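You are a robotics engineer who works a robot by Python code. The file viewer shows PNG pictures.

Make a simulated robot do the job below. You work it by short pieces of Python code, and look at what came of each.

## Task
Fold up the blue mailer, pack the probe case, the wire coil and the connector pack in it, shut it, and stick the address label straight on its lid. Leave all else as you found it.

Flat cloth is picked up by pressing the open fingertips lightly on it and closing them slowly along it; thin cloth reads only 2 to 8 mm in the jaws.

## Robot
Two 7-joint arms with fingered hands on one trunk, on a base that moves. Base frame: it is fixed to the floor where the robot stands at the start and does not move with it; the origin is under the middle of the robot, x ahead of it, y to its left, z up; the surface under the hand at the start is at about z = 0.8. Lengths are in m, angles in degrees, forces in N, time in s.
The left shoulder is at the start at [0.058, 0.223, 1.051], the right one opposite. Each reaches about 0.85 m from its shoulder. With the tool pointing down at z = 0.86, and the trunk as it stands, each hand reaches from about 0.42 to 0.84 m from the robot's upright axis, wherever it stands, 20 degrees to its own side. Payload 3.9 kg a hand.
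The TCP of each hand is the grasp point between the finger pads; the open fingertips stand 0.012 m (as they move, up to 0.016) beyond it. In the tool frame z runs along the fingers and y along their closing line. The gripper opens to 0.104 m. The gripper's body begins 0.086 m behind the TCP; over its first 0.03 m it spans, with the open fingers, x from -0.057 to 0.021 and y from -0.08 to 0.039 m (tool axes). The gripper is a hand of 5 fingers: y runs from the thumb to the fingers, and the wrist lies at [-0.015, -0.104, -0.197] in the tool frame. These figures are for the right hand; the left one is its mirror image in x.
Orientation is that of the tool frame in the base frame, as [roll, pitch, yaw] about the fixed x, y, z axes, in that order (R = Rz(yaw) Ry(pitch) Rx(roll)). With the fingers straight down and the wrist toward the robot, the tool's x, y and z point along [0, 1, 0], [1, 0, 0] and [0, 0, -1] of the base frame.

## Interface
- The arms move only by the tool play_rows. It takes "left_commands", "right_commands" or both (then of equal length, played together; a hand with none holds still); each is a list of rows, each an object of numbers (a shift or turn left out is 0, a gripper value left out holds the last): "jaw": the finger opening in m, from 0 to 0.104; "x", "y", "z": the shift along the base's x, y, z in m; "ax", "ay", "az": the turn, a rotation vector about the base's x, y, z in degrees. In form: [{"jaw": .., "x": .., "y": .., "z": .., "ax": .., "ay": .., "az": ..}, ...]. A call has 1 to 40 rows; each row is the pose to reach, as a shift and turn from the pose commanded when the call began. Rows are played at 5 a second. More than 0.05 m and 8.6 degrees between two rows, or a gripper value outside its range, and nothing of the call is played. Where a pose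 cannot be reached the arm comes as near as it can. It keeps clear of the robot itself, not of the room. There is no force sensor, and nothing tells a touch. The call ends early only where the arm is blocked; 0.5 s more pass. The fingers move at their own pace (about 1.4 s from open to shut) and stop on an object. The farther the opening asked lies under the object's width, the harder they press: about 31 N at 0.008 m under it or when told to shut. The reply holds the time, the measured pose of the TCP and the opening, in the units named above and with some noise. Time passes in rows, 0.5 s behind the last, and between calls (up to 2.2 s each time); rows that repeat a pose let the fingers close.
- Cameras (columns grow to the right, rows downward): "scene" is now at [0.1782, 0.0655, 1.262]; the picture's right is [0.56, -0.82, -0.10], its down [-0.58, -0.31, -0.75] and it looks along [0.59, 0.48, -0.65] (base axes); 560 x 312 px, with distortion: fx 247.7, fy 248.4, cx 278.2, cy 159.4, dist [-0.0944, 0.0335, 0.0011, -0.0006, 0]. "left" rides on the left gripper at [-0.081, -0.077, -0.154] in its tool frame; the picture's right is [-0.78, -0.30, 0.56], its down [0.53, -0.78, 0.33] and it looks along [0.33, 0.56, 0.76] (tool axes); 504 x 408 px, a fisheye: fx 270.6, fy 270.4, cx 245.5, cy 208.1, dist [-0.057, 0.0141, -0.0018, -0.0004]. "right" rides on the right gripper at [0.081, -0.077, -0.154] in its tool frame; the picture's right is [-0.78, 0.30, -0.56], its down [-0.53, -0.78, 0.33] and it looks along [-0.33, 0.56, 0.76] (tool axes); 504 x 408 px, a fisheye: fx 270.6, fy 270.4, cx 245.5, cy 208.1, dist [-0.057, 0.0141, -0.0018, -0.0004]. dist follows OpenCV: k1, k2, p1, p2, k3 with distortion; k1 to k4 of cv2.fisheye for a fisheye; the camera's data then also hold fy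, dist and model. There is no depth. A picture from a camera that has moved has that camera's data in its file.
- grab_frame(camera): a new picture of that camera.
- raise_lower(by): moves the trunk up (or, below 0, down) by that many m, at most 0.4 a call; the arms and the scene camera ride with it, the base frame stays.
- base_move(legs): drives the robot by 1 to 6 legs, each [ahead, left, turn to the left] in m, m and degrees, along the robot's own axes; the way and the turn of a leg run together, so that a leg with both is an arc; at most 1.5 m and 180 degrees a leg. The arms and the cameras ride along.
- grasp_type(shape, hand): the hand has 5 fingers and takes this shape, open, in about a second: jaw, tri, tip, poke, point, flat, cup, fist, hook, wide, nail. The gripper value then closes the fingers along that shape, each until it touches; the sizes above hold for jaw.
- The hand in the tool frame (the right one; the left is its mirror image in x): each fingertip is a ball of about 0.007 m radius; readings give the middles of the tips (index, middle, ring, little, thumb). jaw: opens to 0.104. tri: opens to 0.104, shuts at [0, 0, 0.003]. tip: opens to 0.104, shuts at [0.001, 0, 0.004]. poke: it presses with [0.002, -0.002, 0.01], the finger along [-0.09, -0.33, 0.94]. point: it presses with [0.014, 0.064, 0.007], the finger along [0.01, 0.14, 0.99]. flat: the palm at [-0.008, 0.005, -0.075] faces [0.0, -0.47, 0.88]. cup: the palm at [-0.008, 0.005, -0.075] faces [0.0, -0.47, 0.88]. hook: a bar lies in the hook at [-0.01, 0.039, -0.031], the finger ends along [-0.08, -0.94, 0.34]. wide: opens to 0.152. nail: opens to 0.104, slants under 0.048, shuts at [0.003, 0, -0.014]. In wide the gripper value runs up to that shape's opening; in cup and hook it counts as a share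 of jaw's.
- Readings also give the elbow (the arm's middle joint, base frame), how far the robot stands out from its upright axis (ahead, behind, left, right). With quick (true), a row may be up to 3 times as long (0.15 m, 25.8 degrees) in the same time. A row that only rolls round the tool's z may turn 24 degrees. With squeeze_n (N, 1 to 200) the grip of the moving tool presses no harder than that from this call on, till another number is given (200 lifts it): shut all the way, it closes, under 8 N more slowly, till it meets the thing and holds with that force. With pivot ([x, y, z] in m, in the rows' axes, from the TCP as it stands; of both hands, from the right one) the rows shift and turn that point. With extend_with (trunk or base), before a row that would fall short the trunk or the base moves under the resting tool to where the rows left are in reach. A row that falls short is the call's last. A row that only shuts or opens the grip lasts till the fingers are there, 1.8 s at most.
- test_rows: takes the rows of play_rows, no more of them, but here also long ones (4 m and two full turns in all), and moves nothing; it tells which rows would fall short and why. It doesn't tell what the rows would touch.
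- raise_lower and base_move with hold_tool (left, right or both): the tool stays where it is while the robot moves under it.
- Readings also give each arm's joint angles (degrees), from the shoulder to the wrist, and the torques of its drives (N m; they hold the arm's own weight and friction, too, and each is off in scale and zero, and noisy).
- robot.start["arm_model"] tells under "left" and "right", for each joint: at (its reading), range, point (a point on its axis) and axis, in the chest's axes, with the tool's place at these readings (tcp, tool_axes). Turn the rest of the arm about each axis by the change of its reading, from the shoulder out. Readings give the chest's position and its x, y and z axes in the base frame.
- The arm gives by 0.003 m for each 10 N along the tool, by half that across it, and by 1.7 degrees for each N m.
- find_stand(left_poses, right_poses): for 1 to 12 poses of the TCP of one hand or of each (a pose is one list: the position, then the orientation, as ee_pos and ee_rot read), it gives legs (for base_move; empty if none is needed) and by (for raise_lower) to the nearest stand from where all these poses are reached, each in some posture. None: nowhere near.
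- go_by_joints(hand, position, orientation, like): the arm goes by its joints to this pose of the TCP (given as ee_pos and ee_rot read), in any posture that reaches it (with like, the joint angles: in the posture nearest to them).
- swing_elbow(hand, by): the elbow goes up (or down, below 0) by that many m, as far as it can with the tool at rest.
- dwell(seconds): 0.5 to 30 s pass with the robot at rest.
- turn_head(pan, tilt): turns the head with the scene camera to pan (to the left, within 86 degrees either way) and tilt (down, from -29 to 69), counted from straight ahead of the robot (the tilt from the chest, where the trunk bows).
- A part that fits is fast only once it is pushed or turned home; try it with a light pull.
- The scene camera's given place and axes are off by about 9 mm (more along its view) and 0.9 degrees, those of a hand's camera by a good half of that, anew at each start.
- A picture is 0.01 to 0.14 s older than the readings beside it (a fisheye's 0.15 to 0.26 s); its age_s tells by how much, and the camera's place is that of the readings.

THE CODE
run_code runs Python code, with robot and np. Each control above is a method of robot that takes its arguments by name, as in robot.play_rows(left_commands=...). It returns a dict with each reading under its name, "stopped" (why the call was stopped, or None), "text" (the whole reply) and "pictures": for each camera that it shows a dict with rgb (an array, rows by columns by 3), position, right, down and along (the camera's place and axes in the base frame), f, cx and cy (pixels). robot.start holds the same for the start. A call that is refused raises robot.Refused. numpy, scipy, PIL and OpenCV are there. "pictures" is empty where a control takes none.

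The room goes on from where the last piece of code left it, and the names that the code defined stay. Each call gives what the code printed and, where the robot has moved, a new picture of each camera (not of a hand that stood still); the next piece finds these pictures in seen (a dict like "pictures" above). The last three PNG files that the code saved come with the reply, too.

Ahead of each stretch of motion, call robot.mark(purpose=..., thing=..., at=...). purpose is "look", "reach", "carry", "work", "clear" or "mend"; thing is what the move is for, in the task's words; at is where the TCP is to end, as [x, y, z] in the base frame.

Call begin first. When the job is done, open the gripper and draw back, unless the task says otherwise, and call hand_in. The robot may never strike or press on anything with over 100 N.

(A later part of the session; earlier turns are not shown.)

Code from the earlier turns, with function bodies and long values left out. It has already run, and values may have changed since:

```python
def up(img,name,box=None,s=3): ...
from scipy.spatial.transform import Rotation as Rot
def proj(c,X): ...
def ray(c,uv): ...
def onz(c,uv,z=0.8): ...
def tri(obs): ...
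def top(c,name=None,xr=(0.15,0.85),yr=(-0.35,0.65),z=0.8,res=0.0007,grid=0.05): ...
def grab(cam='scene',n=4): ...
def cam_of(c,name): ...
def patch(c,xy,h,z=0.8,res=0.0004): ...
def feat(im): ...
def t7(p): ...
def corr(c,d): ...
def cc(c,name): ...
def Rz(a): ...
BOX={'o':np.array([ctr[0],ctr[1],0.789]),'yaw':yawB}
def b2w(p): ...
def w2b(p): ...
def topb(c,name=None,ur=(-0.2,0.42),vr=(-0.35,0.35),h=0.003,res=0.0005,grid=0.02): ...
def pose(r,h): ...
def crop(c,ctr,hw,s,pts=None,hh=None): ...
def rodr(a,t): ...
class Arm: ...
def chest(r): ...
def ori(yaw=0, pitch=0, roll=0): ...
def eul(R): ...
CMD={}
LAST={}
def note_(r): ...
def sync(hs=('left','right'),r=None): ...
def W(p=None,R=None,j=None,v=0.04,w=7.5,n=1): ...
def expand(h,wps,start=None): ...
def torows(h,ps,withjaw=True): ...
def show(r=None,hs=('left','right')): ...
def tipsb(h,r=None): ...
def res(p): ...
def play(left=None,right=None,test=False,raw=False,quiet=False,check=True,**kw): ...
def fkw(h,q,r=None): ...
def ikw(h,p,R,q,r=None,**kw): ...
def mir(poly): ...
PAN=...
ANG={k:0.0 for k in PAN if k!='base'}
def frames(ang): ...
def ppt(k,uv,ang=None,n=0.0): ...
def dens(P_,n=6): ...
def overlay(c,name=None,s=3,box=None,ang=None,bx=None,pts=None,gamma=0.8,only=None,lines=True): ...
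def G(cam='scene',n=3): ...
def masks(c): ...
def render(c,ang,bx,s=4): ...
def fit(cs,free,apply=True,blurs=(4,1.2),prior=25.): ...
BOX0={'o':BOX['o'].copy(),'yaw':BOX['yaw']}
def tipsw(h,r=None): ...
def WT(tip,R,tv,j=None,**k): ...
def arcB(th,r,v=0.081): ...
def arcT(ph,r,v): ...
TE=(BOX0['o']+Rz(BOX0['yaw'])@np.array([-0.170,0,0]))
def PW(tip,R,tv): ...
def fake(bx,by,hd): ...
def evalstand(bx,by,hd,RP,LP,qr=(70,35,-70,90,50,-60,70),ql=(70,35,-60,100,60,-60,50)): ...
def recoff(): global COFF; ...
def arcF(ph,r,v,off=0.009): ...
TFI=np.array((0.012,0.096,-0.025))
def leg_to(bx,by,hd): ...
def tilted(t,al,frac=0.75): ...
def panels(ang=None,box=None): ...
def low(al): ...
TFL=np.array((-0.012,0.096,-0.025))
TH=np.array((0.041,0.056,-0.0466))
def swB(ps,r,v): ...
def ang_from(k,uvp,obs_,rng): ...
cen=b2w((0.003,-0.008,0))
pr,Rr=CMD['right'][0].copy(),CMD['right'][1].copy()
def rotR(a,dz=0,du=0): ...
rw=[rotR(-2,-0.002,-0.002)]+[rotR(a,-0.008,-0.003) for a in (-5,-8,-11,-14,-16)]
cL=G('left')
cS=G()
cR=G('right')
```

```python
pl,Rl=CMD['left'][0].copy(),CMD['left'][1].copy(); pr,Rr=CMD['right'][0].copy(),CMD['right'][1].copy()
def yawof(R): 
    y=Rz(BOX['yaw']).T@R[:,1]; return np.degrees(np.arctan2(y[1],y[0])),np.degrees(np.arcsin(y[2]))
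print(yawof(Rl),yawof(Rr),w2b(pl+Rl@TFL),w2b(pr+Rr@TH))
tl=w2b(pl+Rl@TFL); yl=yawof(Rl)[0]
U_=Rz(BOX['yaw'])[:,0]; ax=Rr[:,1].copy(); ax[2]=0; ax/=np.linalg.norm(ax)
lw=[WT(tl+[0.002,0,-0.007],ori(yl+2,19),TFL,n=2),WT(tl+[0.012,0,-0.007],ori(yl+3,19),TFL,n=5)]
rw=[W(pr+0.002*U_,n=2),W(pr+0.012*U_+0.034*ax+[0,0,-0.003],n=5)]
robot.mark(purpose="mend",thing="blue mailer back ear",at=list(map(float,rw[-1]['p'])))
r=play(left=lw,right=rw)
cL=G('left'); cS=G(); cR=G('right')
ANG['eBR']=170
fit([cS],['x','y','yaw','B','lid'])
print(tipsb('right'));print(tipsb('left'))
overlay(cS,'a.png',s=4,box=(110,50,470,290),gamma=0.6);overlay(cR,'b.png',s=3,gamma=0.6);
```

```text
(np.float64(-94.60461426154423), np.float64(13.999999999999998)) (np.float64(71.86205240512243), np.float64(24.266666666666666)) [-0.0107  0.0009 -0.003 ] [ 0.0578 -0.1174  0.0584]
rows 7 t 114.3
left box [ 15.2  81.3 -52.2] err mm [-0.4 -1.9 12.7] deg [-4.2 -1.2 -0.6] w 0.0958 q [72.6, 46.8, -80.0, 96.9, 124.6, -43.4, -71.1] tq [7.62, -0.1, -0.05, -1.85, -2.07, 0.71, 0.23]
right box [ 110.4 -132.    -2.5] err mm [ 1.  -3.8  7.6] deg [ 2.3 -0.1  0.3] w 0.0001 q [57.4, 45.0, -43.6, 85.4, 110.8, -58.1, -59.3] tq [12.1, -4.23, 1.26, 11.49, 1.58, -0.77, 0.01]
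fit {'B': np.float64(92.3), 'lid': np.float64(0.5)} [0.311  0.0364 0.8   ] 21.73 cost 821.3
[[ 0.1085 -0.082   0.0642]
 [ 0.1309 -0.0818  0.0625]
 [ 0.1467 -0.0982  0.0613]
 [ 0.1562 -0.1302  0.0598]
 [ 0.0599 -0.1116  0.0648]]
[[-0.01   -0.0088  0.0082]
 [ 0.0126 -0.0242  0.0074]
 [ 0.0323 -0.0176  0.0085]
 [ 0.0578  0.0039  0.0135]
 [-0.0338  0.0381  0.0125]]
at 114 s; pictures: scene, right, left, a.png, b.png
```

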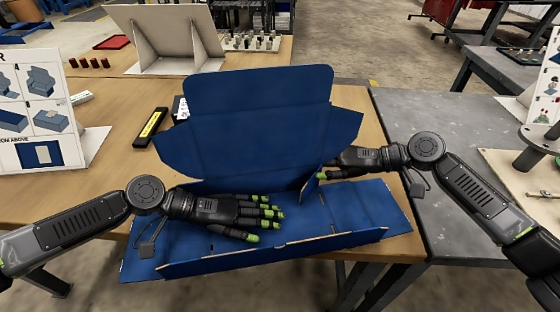

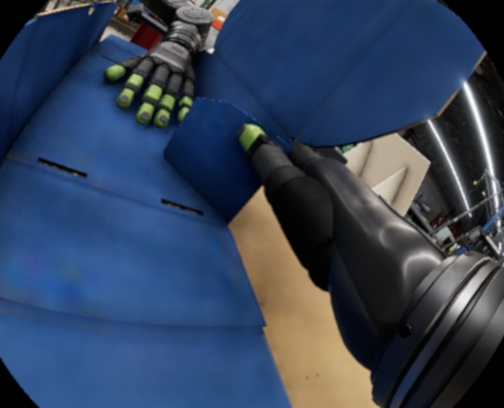

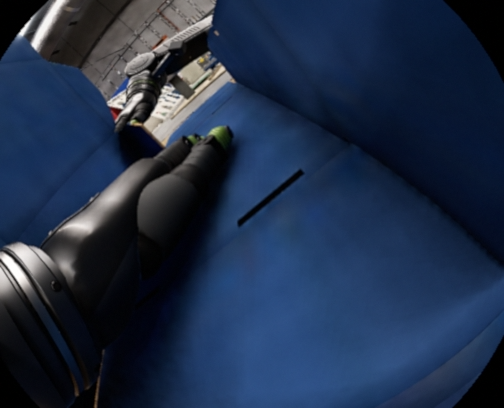

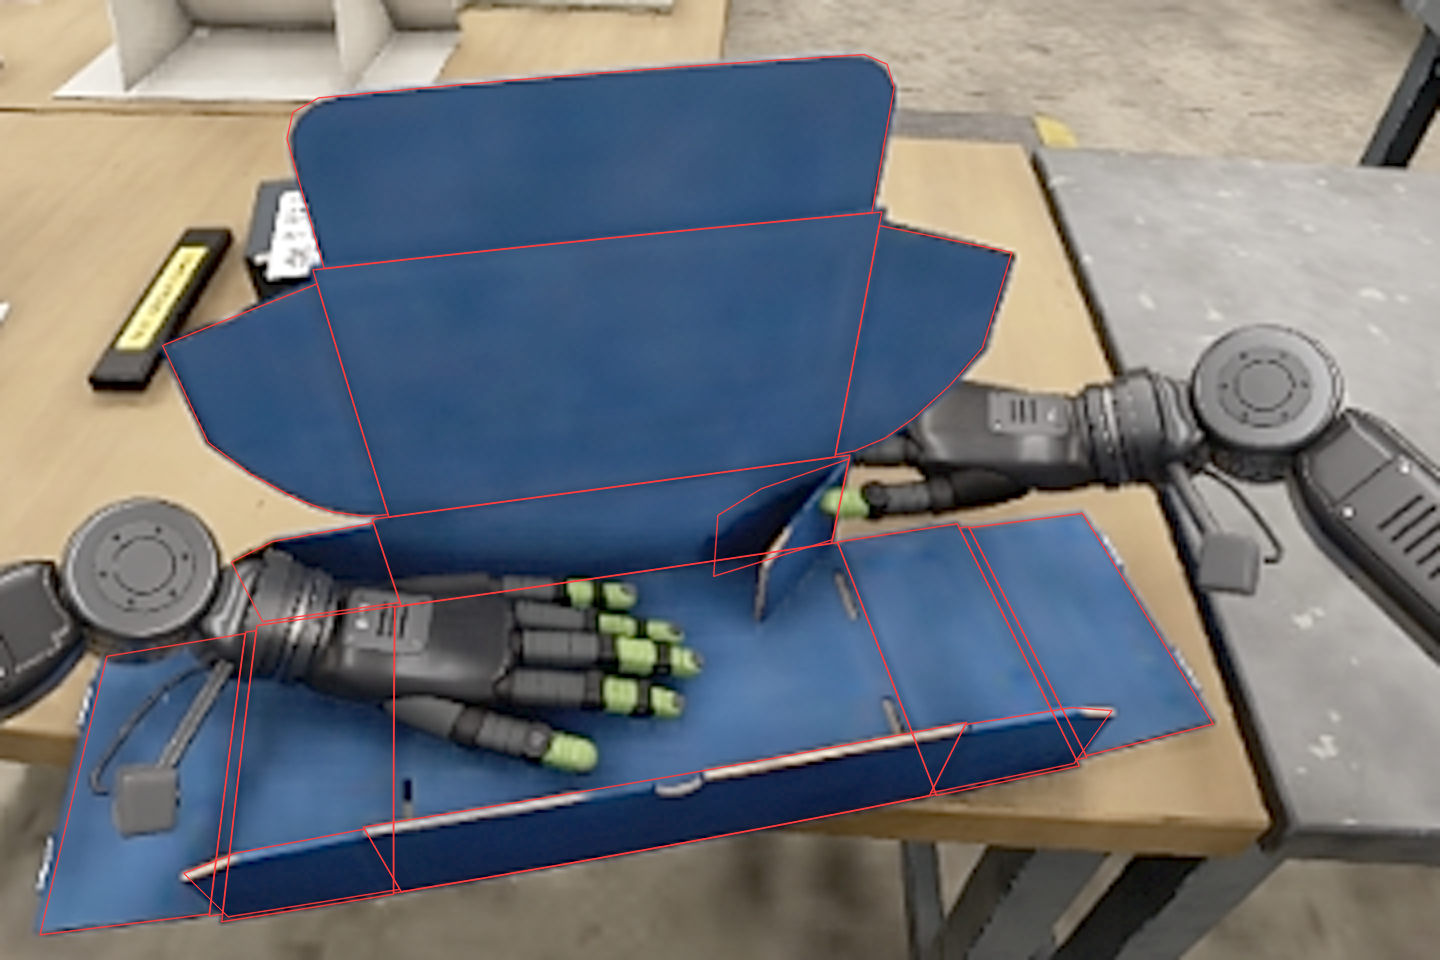

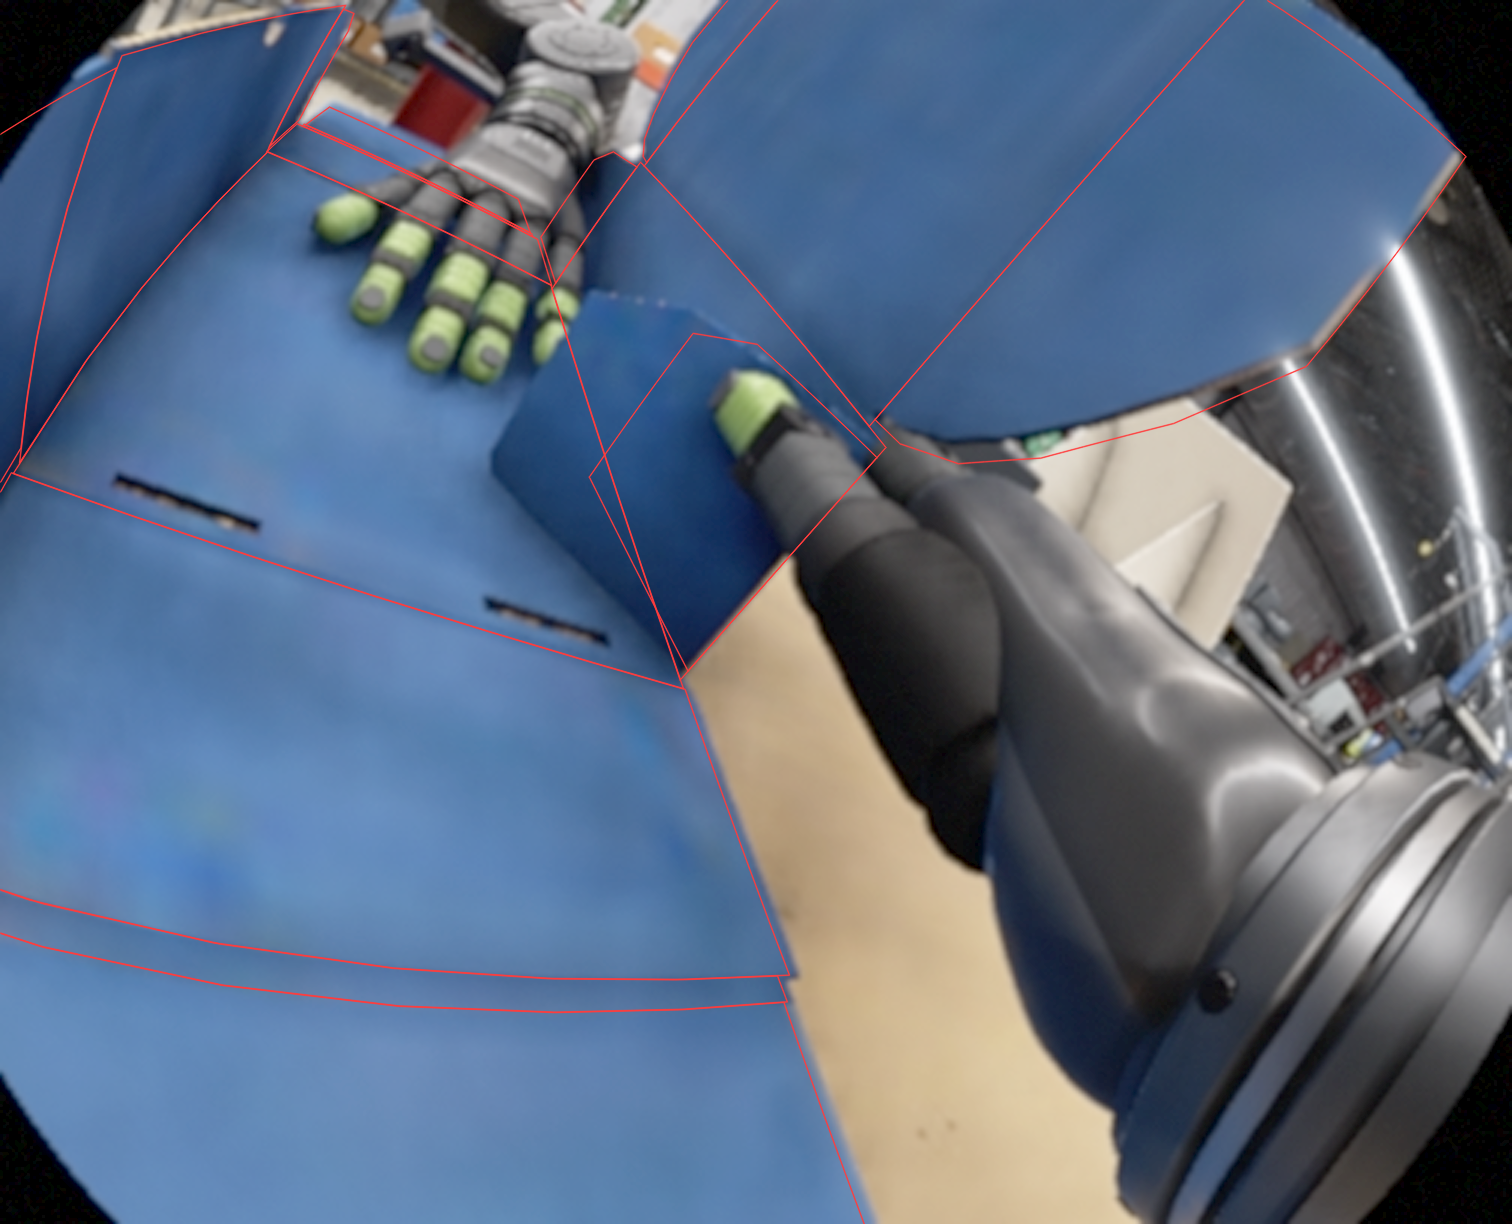

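```python
import inspect
ANG['eBR']=140
cs=G('scene',4); cl=G('left',3); cr=G('right',3)
print(BOX,ANG)
print(CMD)
overlay(cs,'s.png',3)
overlay(cl,'l.png',2)
overlay(cr,'r.png',2)
```

```text
{'o': array([0.311 , 0.0364, 0.8   ]), 'yaw': np.float64(0.3792058033716581)} {'F': 87, 'B': np.float64(92.3126124327119), 'eFL': 0.0, 'eFR': 0.0, 'eBL': 0.0, 'eBR': 140, 'lid': np.float64(0.5382837937289225), 'wL': 0.0, 'wR': 0.0, 'T': 0, 'oL': 0, 'sL': 0.0, 'iL': 0.0, 'oR': 0, 'sR': 0.0, 'iR': 0.0, 'pit': 0, 'rol': 0}
{'left': [array([0.298 , 0.1049, 0.7351]), array([[ 0.969 ,  0.2335,  0.0804],
       [ 0.247 , -0.9162, -0.3155],
       [ 0.    ,  0.3256, -0.9455]]), 0.035], 'right': [array([ 0.4462, -0.0727,  0.7899]), array([[-0.9992,  0.0355,  0.016 ],
       [ 0.039 ,  0.911 ,  0.4107],
       [ 0.    ,  0.411 , -0.9116]]), 0.104]}
at 114 s; pictures: s.png, l.png, r.png
```

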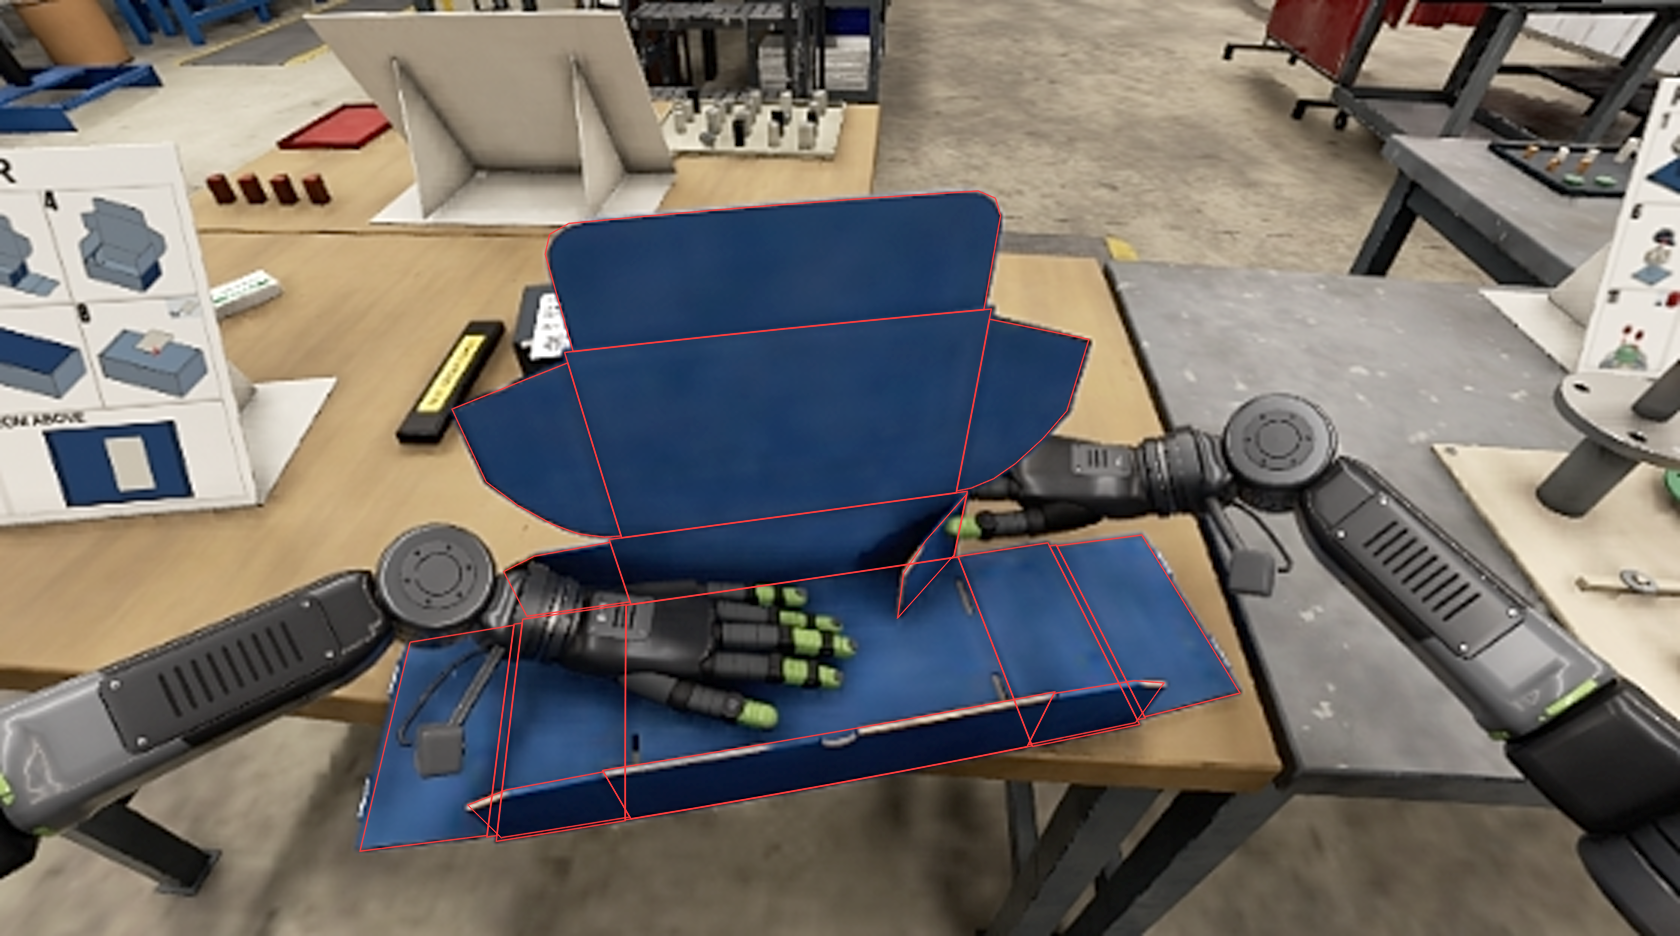

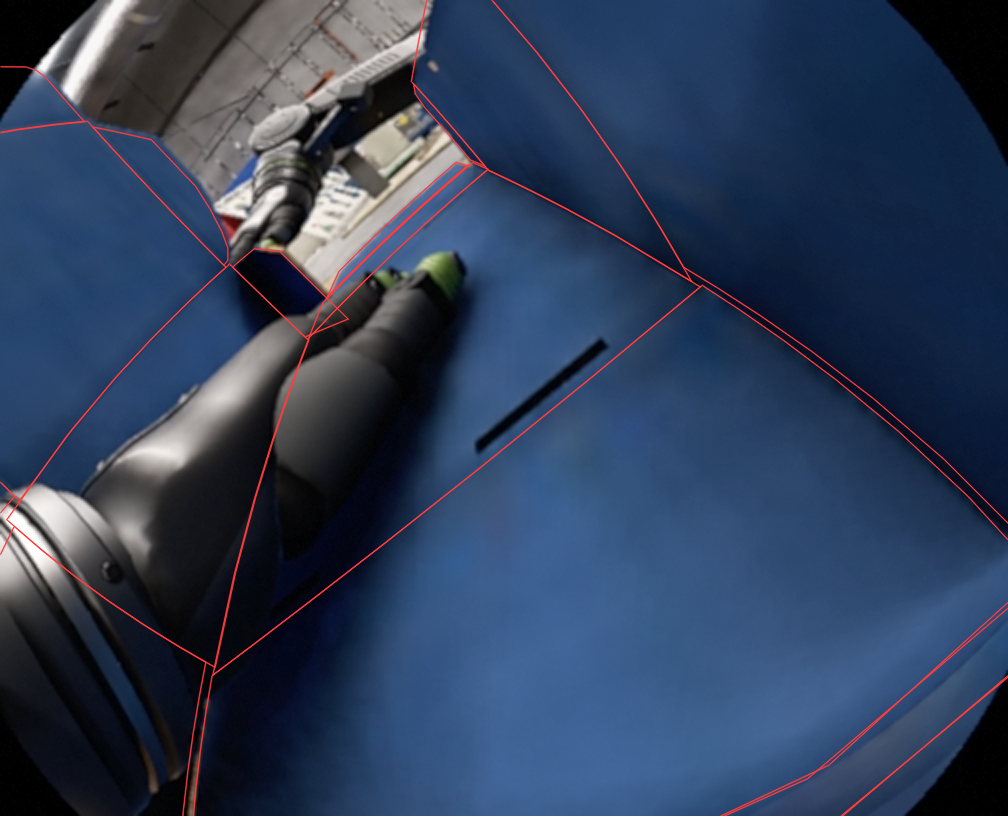

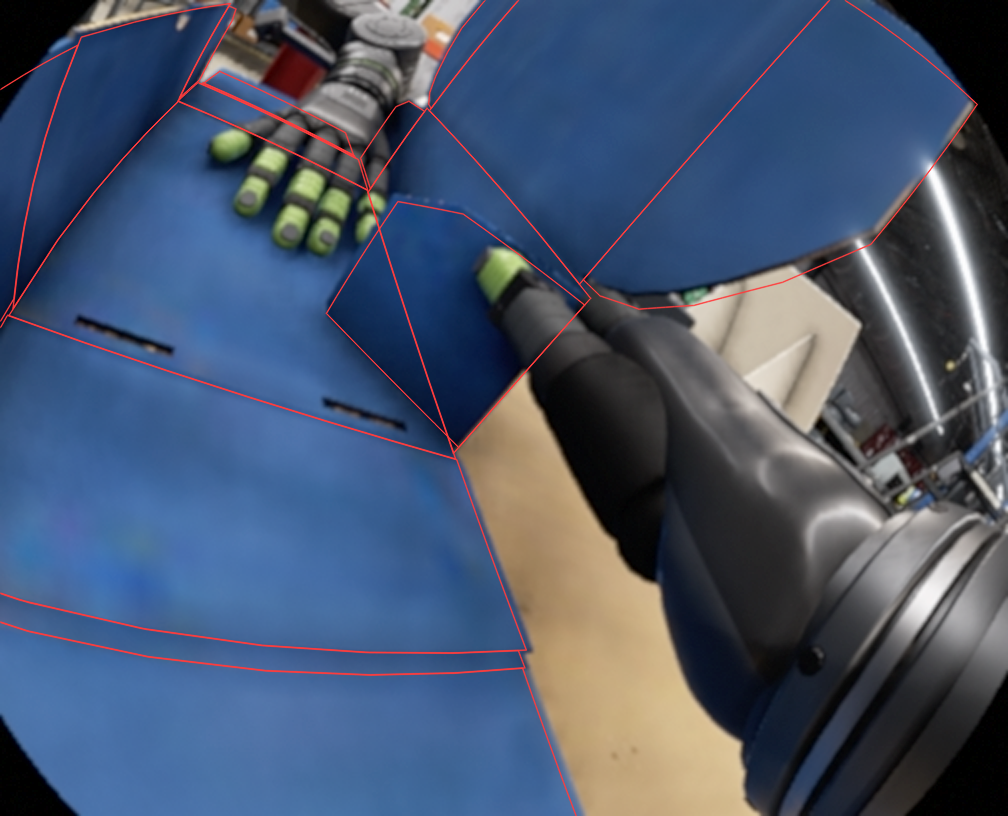

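```python
for k in PAN: print(k,PAN[k])
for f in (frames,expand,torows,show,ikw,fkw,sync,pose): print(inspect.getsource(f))
print([j['range'] for j in robot.start['arm_model']['right']['joints']] if 'joints' in robot.start['arm_model']['right'] else robot.start['arm_model']['right'])
print(tipsb('left').round(3)); print(tipsb('right').round(3))
print(LAST['left_fingertips'],LAST['right_fingertips'])
p,R=pose(LAST,'left'); print(w2b(p+R@[-0.081,-0.077,-0.154]),w2b(p+R@[0.015,-0.104,-0.197]))
print(LAST['text'])
```

```text
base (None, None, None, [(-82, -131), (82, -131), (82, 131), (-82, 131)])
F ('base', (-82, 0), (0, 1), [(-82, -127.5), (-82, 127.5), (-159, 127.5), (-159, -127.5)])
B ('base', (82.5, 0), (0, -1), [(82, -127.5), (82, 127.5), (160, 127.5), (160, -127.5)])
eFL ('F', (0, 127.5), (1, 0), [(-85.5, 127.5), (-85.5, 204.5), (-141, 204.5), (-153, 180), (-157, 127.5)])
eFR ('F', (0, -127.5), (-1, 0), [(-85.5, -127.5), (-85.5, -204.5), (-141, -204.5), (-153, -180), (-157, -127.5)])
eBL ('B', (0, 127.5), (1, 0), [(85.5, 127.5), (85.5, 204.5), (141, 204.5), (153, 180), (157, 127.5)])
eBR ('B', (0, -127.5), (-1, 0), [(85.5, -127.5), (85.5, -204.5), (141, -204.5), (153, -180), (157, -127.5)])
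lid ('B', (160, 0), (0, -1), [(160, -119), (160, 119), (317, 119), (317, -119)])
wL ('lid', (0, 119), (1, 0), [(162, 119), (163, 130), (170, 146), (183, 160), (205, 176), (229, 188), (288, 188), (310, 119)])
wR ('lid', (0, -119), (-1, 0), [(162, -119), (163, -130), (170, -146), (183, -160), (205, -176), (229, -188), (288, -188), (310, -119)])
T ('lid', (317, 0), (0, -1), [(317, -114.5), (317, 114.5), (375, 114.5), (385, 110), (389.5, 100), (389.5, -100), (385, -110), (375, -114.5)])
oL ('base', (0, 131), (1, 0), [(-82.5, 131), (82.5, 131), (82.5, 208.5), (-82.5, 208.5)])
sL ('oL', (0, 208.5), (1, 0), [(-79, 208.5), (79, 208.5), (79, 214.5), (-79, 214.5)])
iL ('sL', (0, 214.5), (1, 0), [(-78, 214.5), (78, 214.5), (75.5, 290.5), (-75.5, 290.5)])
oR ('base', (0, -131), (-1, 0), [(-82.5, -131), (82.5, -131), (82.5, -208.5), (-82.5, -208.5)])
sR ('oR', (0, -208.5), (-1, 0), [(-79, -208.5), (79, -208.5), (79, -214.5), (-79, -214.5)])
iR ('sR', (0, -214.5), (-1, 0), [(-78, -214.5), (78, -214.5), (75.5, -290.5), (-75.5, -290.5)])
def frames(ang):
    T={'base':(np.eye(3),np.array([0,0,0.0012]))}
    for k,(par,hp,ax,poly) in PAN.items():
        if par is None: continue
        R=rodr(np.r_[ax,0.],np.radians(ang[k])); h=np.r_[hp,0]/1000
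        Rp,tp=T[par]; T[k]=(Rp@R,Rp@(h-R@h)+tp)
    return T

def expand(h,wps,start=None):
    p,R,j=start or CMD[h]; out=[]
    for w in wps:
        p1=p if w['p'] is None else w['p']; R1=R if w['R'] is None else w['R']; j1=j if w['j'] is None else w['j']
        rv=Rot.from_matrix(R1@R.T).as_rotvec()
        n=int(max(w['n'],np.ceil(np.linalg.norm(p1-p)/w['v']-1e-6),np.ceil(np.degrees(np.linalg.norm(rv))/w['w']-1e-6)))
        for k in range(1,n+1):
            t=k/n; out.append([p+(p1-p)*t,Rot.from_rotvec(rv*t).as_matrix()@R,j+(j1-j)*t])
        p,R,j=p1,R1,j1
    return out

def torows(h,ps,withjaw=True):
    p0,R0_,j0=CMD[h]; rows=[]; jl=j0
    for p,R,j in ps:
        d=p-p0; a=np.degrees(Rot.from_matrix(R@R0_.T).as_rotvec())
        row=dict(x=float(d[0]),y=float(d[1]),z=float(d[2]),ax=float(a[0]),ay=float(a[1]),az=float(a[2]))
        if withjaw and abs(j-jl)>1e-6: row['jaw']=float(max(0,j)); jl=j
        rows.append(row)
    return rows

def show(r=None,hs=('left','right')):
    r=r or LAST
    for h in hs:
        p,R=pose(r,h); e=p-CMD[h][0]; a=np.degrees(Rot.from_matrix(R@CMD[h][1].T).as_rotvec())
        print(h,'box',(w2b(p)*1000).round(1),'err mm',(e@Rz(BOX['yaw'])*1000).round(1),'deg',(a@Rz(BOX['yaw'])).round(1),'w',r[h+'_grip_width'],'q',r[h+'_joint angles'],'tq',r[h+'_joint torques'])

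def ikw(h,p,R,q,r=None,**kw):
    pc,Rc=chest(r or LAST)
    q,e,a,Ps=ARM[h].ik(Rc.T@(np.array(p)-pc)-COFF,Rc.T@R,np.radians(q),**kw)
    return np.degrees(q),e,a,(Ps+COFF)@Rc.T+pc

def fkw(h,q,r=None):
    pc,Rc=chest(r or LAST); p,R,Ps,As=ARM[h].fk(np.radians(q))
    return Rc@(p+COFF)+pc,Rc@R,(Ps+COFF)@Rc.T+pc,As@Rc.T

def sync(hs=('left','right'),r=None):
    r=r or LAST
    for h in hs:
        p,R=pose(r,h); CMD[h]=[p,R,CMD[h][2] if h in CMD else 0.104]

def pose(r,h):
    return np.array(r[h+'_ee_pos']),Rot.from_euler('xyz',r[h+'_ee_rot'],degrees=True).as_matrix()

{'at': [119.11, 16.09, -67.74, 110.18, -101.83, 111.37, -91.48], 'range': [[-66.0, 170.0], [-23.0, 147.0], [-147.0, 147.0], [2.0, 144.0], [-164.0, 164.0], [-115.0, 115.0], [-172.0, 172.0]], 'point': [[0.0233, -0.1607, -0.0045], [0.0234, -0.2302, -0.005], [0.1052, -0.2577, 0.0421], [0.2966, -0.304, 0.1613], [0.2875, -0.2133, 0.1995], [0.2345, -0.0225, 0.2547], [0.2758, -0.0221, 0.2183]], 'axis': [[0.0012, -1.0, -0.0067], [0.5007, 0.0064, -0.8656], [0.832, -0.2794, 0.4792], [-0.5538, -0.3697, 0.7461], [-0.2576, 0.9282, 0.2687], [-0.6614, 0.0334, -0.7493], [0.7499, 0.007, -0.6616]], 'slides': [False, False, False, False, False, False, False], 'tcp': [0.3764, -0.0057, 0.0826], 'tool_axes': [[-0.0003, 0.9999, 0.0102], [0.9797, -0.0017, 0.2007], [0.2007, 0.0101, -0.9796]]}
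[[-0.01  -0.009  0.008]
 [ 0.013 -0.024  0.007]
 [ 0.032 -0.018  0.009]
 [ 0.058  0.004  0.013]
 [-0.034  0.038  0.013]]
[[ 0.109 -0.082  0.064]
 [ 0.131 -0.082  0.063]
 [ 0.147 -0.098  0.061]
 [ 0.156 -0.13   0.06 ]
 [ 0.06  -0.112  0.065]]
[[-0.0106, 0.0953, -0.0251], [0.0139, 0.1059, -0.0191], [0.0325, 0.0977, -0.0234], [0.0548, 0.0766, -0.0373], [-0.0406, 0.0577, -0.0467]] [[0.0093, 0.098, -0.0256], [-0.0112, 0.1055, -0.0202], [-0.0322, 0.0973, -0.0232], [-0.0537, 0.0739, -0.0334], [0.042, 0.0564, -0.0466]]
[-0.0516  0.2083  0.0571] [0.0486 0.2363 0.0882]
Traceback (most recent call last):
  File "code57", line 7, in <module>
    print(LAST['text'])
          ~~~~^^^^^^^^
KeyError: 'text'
at 114 s; pictures: none, as the robot has not moved
```

```python
def chain(pts,rs,n=4):
    out=[]
    for (a,ra),(b,rb) in zip(zip(pts,rs),list(zip(pts,rs))[1:]):
        for t in np.linspace(0,1,n): out.append(list(np.array(a)*(1-t)+np.array(b)*t)+[ra*(1-t)+rb*t])
    return np.array(out)
def handmodel(h,shape='jaw',g=0.104):
    M={}; s=g/0.104
    if shape=='jaw':
        for nm,x,z in (('index',0.006,0.003),('middle',-0.011,0.004),('ring',-0.028,0),('little',-0.043,-0.016)):
            xk=x*1.15+0.003
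            M[nm]=chain([(xk,0.026,-0.08+z*0.3),(x,0.034+0.026*s,-0.038-0.01*s+z*0.6),(x,0.022+0.043*s,-0.018-0.005*s+z),(x,0.007+0.052*s,z)],[0.011,0.009,0.008,0.007])
        M['thumb']=chain([(0.002,-0.035,-0.105),(0.003,-0.03-0.025*s,-0.055),(0.002,-0.018-0.04*s,-0.024),(0,-0.008-0.052*s,0.002)],[0.02,0.013,0.01,0.007])
    else:
        for nm,t,xk in (('index',(0.0093,0.098,-0.0256),0.01),('middle',(-0.0112,0.1055,-0.0202),-0.01),('ring',(-0.0322,0.0973,-0.0232),-0.029),('little',(-0.0537,0.0739,-0.0334),-0.046)):
            M[nm]=chain([(xk,0.026,-0.078),t],[0.011,0.007],8)
        M['thumb']=chain([(0.01,-0.035,-0.105),(0.035,0.01,-0.075),(0.042,0.0564,-0.0466)],[0.02,0.012,0.007])
    M['palm']=np.vstack([chain([(x,0.02,-0.085),(x*0.8-0.003,-0.045,-0.128)],[0.015,0.02],5) for x in (0.007,-0.018,-0.042)])
    M['wrist']=chain([(-0.015,-0.055,-0.145),(-0.015,-0.104,-0.197)],[0.032,0.045])
    M['cam']=chain([(0.02,-0.07,-0.16),(0.081,-0.08,-0.16)],[0.006,0.006])
    M['cam']=np.vstack([M['cam'],[[0.084,-0.083,-0.162,0.018]]])
    if h=='left':
        for k in M: M[k]=M[k]*[-1,1,1,1]
    return M
def dpoly(X,P):
    n=np.cross(P[1]-P[0],P[2]-P[1]); n/=np.linalg.norm(n); d=(X-P[0])@n; Xp=X-d[:,None]*n
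    c=P.mean(0); ins=np.ones(len(X),bool); de=np.full(len(X),9.)
    for a,b in zip(P,np.roll(P,-1,0)):
        e=b-a; m=np.cross(n,e); m*=np.sign(m@(c-a)); ins&=((Xp-a)@m>=0)
        t=np.clip((X-a)@e/(e@e),0,1); de=np.minimum(de,np.linalg.norm(X-a-t[:,None]*e,axis=1))
    return np.where(ins,np.abs(d),de)
TU=np.array([np.cos(np.radians(6.44)),np.sin(np.radians(6.44)),0]); TE3=np.array([TE[0],TE[1],0.8])
def clear(h,p,R,g=0.104,shape='jaw',ang=None,bx=None,lim=0.008,pr=True):
    a=dict(ANG); a.update(ang or {}); Ps=panels(a,bx); out=[]
    for k,S in handmodel(h,shape,g).items():
        X=S[:,:3]@R.T+p
        for n_,P in Ps.items():
            d=(dpoly(X,P)-S[:,3]-0.0015).min()
            if d<lim: out.append((k,n_,int(round(d*1000))))
        du=np.maximum(0,-(X-TE3)@TU); dz=np.maximum(0,np.maximum(X[:,2]-0.8,0.765-X[:,2]))
        d=(np.hypot(du,dz)-S[:,3]).min()
        if d<lim: out.append((k,'table',int(round(d*1000))))
    if pr: print('  ',' '.join('%s-%s:%d'%o for o in out))
    return out
def oriW(th,beta,gam=0,bx=None):
    bx=bx or BOX; t=np.radians(th); er=np.array([np.cos(t),0,np.sin(t)]); en=np.array([np.sin(t),0,-np.cos(t)]); ev=np.array([0,1.,0])
    M=np.stack([er,en,ev],1)@Rot.from_euler('y',-beta,degrees=True).as_matrix()@Rot.from_euler('x',gam,degrees=True).as_matrix()
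    return Rz(bx['yaw'])@M
piv=b2w([-0.055,0,0]); BN={'yaw':np.radians(6.44)}; BN['o']=piv+Rz(BN['yaw'])@[0.055,0,0]; print(BN)
def bw(p,bx): return bx['o']+Rz(bx['yaw'])@np.array(p,float)
qR=LAST['right_joint angles']
for beta in (10,15,20,25):
  for th,thh in ((90,90),(110,103),(128,116)):
    R=oriW(thh,beta,0,BN); p=bw(arcB(th,0.052,-0.103),BN)
    q,e,a,Ps=ikw('right',p,R,qR)
    print(beta,th,q.round(),round(e,4),'wrist',((p+R@[-0.015,-0.104,-0.197]-BN['o'])@Rz(BN['yaw'])).round(3),end='')
    clear('right',p,R,0.006,ang=dict(B=th,eBR=178),bx=BN)
p,R=pose(LAST,'left'); clear('left',p,R,shape='flat',lim=0.02); clear('left',p,R,shape='flat',ang=dict(B=128),lim=0.02); clear('left',p,R,shape='flat',ang=dict(B=128),bx=BN,lim=0.02)
```

```text
{'yaw': np.float64(0.11239920382843482), 'o': array([0.3145, 0.0222, 0.8   ])}
10 90 [ 49.  64. -60. 112.  92.   0.  56.] 0.0001 wrist [-0.022 -0.3    0.072]   index-B:2 index-eBR:2 middle-B:2 middle-eBR:2 ring-B:2 ring-eBR:2 little-base:8 little-B:1 little-eBR:2 little-table:6 thumb-B:2 thumb-eBR:2
10 110 [ 16.  45. -18. 113. 100. -17.  19.] 0.0 wrist [-0.041 -0.3    0.045]   index-B:2 index-eBR:3 middle-B:0 middle-eBR:1 ring-B:-2 ring-eBR:-1 little-base:4 little-B:-3 little-eBR:-3 little-oR:5 little-table:7 thumb-B:3 thumb-eBR:2 palm-oR:8 palm-sR:7 palm-iR:4 palm-table:6 wrist-iR:-1 wrist-table:0
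10 128 [  9.  29.  -5. 111. 109. -29. -11.] 0.0 wrist [-0.052 -0.3    0.014]   index-B:2 index-eBR:3 middle-B:-1 middle-eBR:0 ring-B:-5 ring-eBR:-4 little-base:1 little-B:-7 little-eBR:-7 little-oR:2 little-table:4 thumb-B:2 thumb-eBR:2 palm-oR:-1 palm-sR:-4 palm-iR:-13 palm-table:-10 wrist-iR:-31 wrist-table:-31
15 90 [ 79.  68. -94. 114. 119.   8.  36.] 0.0 wrist [-0.022 -0.297  0.089]   index-B:2 index-eBR:3 middle-B:2 middle-eBR:2 ring-B:2 ring-eBR:2 little-B:2 little-eBR:2 thumb-B:2 thumb-eBR:2
15 110 [ 42.  65. -56. 116. 102.   6.  30.] 0.0 wrist [-0.045 -0.297  0.062]   index-B:2 index-eBR:3 middle-B:0 middle-eBR:1 ring-B:-2 ring-eBR:-1 little-base:6 little-B:-3 little-eBR:-3 little-oR:6 thumb-B:3 thumb-eBR:2
15 128 [ 10.  37. -11. 115. 103. -21.  -4.] 0.0 wrist [-0.059 -0.297  0.029]   index-B:2 index-eBR:3 middle-B:-1 middle-eBR:0 ring-B:-4 ring-eBR:-4 little-base:3 little-B:-6 little-eBR:-6 little-oR:3 little-table:6 thumb-B:2 thumb-eBR:2 palm-sR:5 palm-iR:-2 palm-table:0 wrist-iR:-18 wrist-table:-15
20 90 [  98.   67. -114.  116.  132.   11.   26.] 0.0 wrist [-0.022 -0.293  0.106]   index-B:2 index-eBR:3 middle-B:2 middle-eBR:2 ring-B:1 ring-eBR:2 little-B:3 little-eBR:3 thumb-B:2 thumb-eBR:2
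20 110 [ 67.  69. -84. 119. 122.  14.  14.] 0.0 wrist [-0.049 -0.293  0.078]   index-B:2 index-eBR:3 middle-B:0 middle-eBR:1 ring-B:-2 ring-eBR:-1 little-B:-1 little-eBR:-1 thumb-B:3 thumb-eBR:2
20 128 [ 19.  55. -31. 118.  89.  -0.  19.] 0.0 wrist [-0.066 -0.293  0.044]   index-B:2 index-eBR:3 middle-B:-1 middle-eBR:0 ring-B:-4 ring-eBR:-4 little-base:5 little-B:-3 little-eBR:-3 little-oR:5 little-table:8 thumb-B:3 thumb-eBR:2 palm-iR:8 wrist-iR:-3 wrist-table:1
25 90 [ 44.  61. -44. 117.  59. -25.  81.] 0.0 wrist [-0.021 -0.288  0.123]   index-B:2 index-eBR:3 middle-B:1 middle-eBR:2 ring-B:2 ring-eBR:2 little-B:4 little-eBR:4 thumb-B:2 thumb-eBR:2 palm-wR:6
25 110 [  85.   69. -102.  121.  136.   18.    3.] 0.0 wrist [-0.052 -0.288  0.094]   index-B:2 index-eBR:3 middle-B:0 middle-eBR:1 ring-B:-2 ring-eBR:-1 little-B:2 little-eBR:2 thumb-B:3 thumb-eBR:2
25 128 [ 46.  68. -65. 121. 117.  17.  -1.] 0.0 wrist [-0.074 -0.288  0.059]   index-B:2 index-eBR:3 middle-B:-1 middle-eBR:0 ring-B:-4 ring-eBR:-4 little-B:0 little-eBR:0 little-oR:8 thumb-B:3 thumb-eBR:2
   index-base:0 index-table:3 middle-base:-2 middle-table:1 ring-base:-2 ring-table:1 little-base:-1 little-B:11 little-table:2 thumb-base:2 thumb-oL:8 thumb-table:5 palm-base:16 palm-B:3 palm-eBL:0 palm-table:19 wrist-eBL:-2 cam-eFL:15
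   index-base:0 index-table:3 middle-base:-2 middle-B:18 middle-table:1 ring-base:-2 ring-B:3 ring-lid:20 ring-table:1 little-base:-1 little-B:-11 little-table:2 thumb-base:2 thumb-B:19 thumb-eBL:17 thumb-oL:8 thumb-table:5 palm-base:16 palm-B:-16 palm-eBL:-17 palm-lid:2 palm-wL:1 palm-table:19 wrist-B:10 wrist-eBL:-31 wrist-lid:19 wrist-wL:-5 cam-eFL:15
   index-base:0 index-table:3 middle-base:-2 middle-table:1 ring-base:-2 ring-B:20 ring-table:1 little-base:-1 little-B:6 little-lid:19 little-table:2 thumb-base:2 thumb-oL:7 thumb-table:5 palm-base:16 palm-B:3 palm-eBL:3 palm-lid:8 palm-wL:8 palm-table:19 wrist-eBL:15 wrist-wL:9 cam-eFL:-3
at 114 s; pictures: none, as the robot has not moved
```

```python
pR,RR,_=CMD['right']; print(w2b(pR+RR@np.array(TFI)))
Rpre=oriW(84,25,0,BN); ppre=bw([0.088,-0.205,0.108],BN)
wr=[WT([0.112,-0.095,0.063],RR,TFI,v=0.012),WT([0.128,-0.112,0.059],RR,TFI,v=0.012),WT([0.135,-0.14,0.057],RR,TFI,v=0.015),WT([0.125,-0.215,0.07],RR,TFI,v=0.03)]
Rm=Rot.from_rotvec(Rot.from_matrix(Rpre@RR.T).as_rotvec()*0.4).as_matrix()@RR
wr+= [W(bw([0.10,-0.235,0.075],BN),Rm),W(ppre,Rpre)]
ps=expand('right',wr); print(len(ps))
for i,(p,R,j) in enumerate(ps):
    print(i,w2b(p).round(3),end=''); clear('right',p,R,shape='flat',ang=dict(B=max(61,90-8*i),eBR=max(98,140-10*i)),bx=BOX if i<11 else BN)
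clear('right',ppre,Rpre,0.104,ang=dict(B=61,eBR=98),bx=BN,lim=0.02)
pL,RL,_=CMD['left']
def rotw(p,R,c,deg): M=Rz(np.radians(deg)); return c+M@(p-c),M@R
p1=pL+[0,0,0.008]; p2,R2=rotw(p1,RL,piv,-16.5)
wl=[W(n=9),W(p1,n=2),W(p2,R2,w=2.2)]
play(left=wl,right=wr,test=True)
```

```text
[ 0.1057 -0.0759  0.0521]
23
0 [ 0.088 -0.161 -0.005]   index-B:-1 index-eBR:-1 index-lid:6 index-wR:3 thumb-eBR:-2
1 [ 0.092 -0.17   0.001]   index-B:-3 index-eBR:-3 index-lid:3 index-wR:-1 thumb-eBR:5
2 [ 0.1   -0.179 -0.001]   index-B:1 index-eBR:1 index-lid:4 index-wR:1
3 [ 0.108 -0.187 -0.003]   index-B:2 index-eBR:2 index-lid:6 index-wR:2
4 [ 0.111 -0.201 -0.004]   index-B:6 index-eBR:6 index-wR:4
5 [ 0.115 -0.215 -0.005]   
6 [ 0.111 -0.24  -0.001]   
7 [ 0.108 -0.265  0.003]   
8 [ 0.105 -0.29   0.008]   
9 [ 0.093 -0.287  0.019]   
10 [ 0.081 -0.283  0.03 ]   
11 [ 0.069 -0.279  0.041]   
12 [ 0.057 -0.275  0.053]   index-wR:3
13 [ 0.045 -0.271  0.064]   index-wR:-3
14 [ 0.033 -0.268  0.075]   index-wR:-5
15 [ 0.032 -0.264  0.079]   index-wR:1
16 [ 0.032 -0.26   0.083]   
17 [ 0.031 -0.256  0.087]   
18 [ 0.031 -0.252  0.091]   
19 [ 0.03  -0.247  0.096]   
20 [ 0.03  -0.243  0.1  ]   
21 [ 0.029 -0.239  0.104]   
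22 [ 0.029 -0.235  0.108]   
   index-wR:13
23 rows: every row is in reach
left fingertips at the last pose, as now bent (base frame): [[0.31, 0.007, 0.798], [0.334, -0.005, 0.796], [0.352, 0.003, 0.797], [0.376, 0.026, 0.803], [0.282, 0.052, 0.807]]
right fingertips at the last pose, as now bent (base frame): [[0.527, -0.18, 0.918], [0.533, -0.183, 0.895], [0.523, -0.196, 0.879], [0.5, -0.217, 0.866], [0.49, -0.19, 0.96]]
at 114 s; pictures: scene
```

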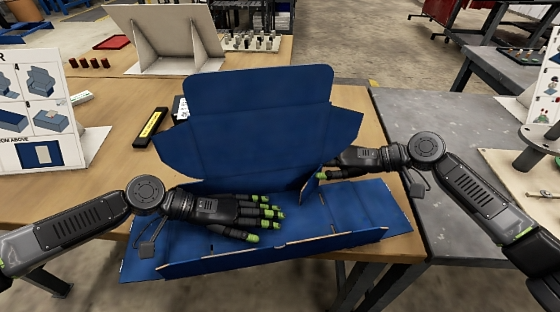

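```python
wr[-2]=W(bw([0.09,-0.262,0.072],BN),Rm); ppre=bw([0.088,-0.212,0.111],BN); wr[-1]=W(ppre,Rpre)
robot.mark(purpose='mend',thing='blue mailer',at=[float(x) for x in ppre])
r=play(left=wl,right=wr)
BOX.update(o=BN['o'].copy(),yaw=BN['yaw']); ANG.update(B=61,eBR=98)
cs=G('scene',4); fit([cs],['x','y','yaw','B','lid']); overlay(cs,'s.png',3); cr=G('right',2); overlay(cr,'r.png',2)
print(tipsb('left').round(3))
```

```text
rows 23 t 120.3
left box [ 30.   40.7 -48.7] err mm [ 0.1 -5.5  8.2] deg [-2.3  0.8 -0. ] w 0.0958 q [77.0, 34.4, -79.7, 80.1, 129.0, -62.4, -81.4] tq [10.92, 1.51, 1.51, 0.95, -1.29, -0.35, -0.18]
right box [  26.4 -243.9  111.8] err mm [-0.6 -1.7  0.8] deg [-0.3  0.3  0.3] w 0.0001 q [55.9, 81.0, -51.2, 112.0, 115.4, -25.0, 41.8] tq [8.79, 8.67, 6.21, 1.34, 0.14, 1.14, -0.02]
fit {'B': np.float64(46.7), 'lid': np.float64(4.8)} [0.3111 0.0308 0.8   ] 21.52 cost 877.8
[[-0.012 -0.022  0.009]
 [ 0.005 -0.043  0.007]
 [ 0.029 -0.042  0.009]
 [ 0.059 -0.029  0.014]
 [-0.02   0.029  0.016]]
at 120 s; pictures: scene, right, left, s.png, r.png
```

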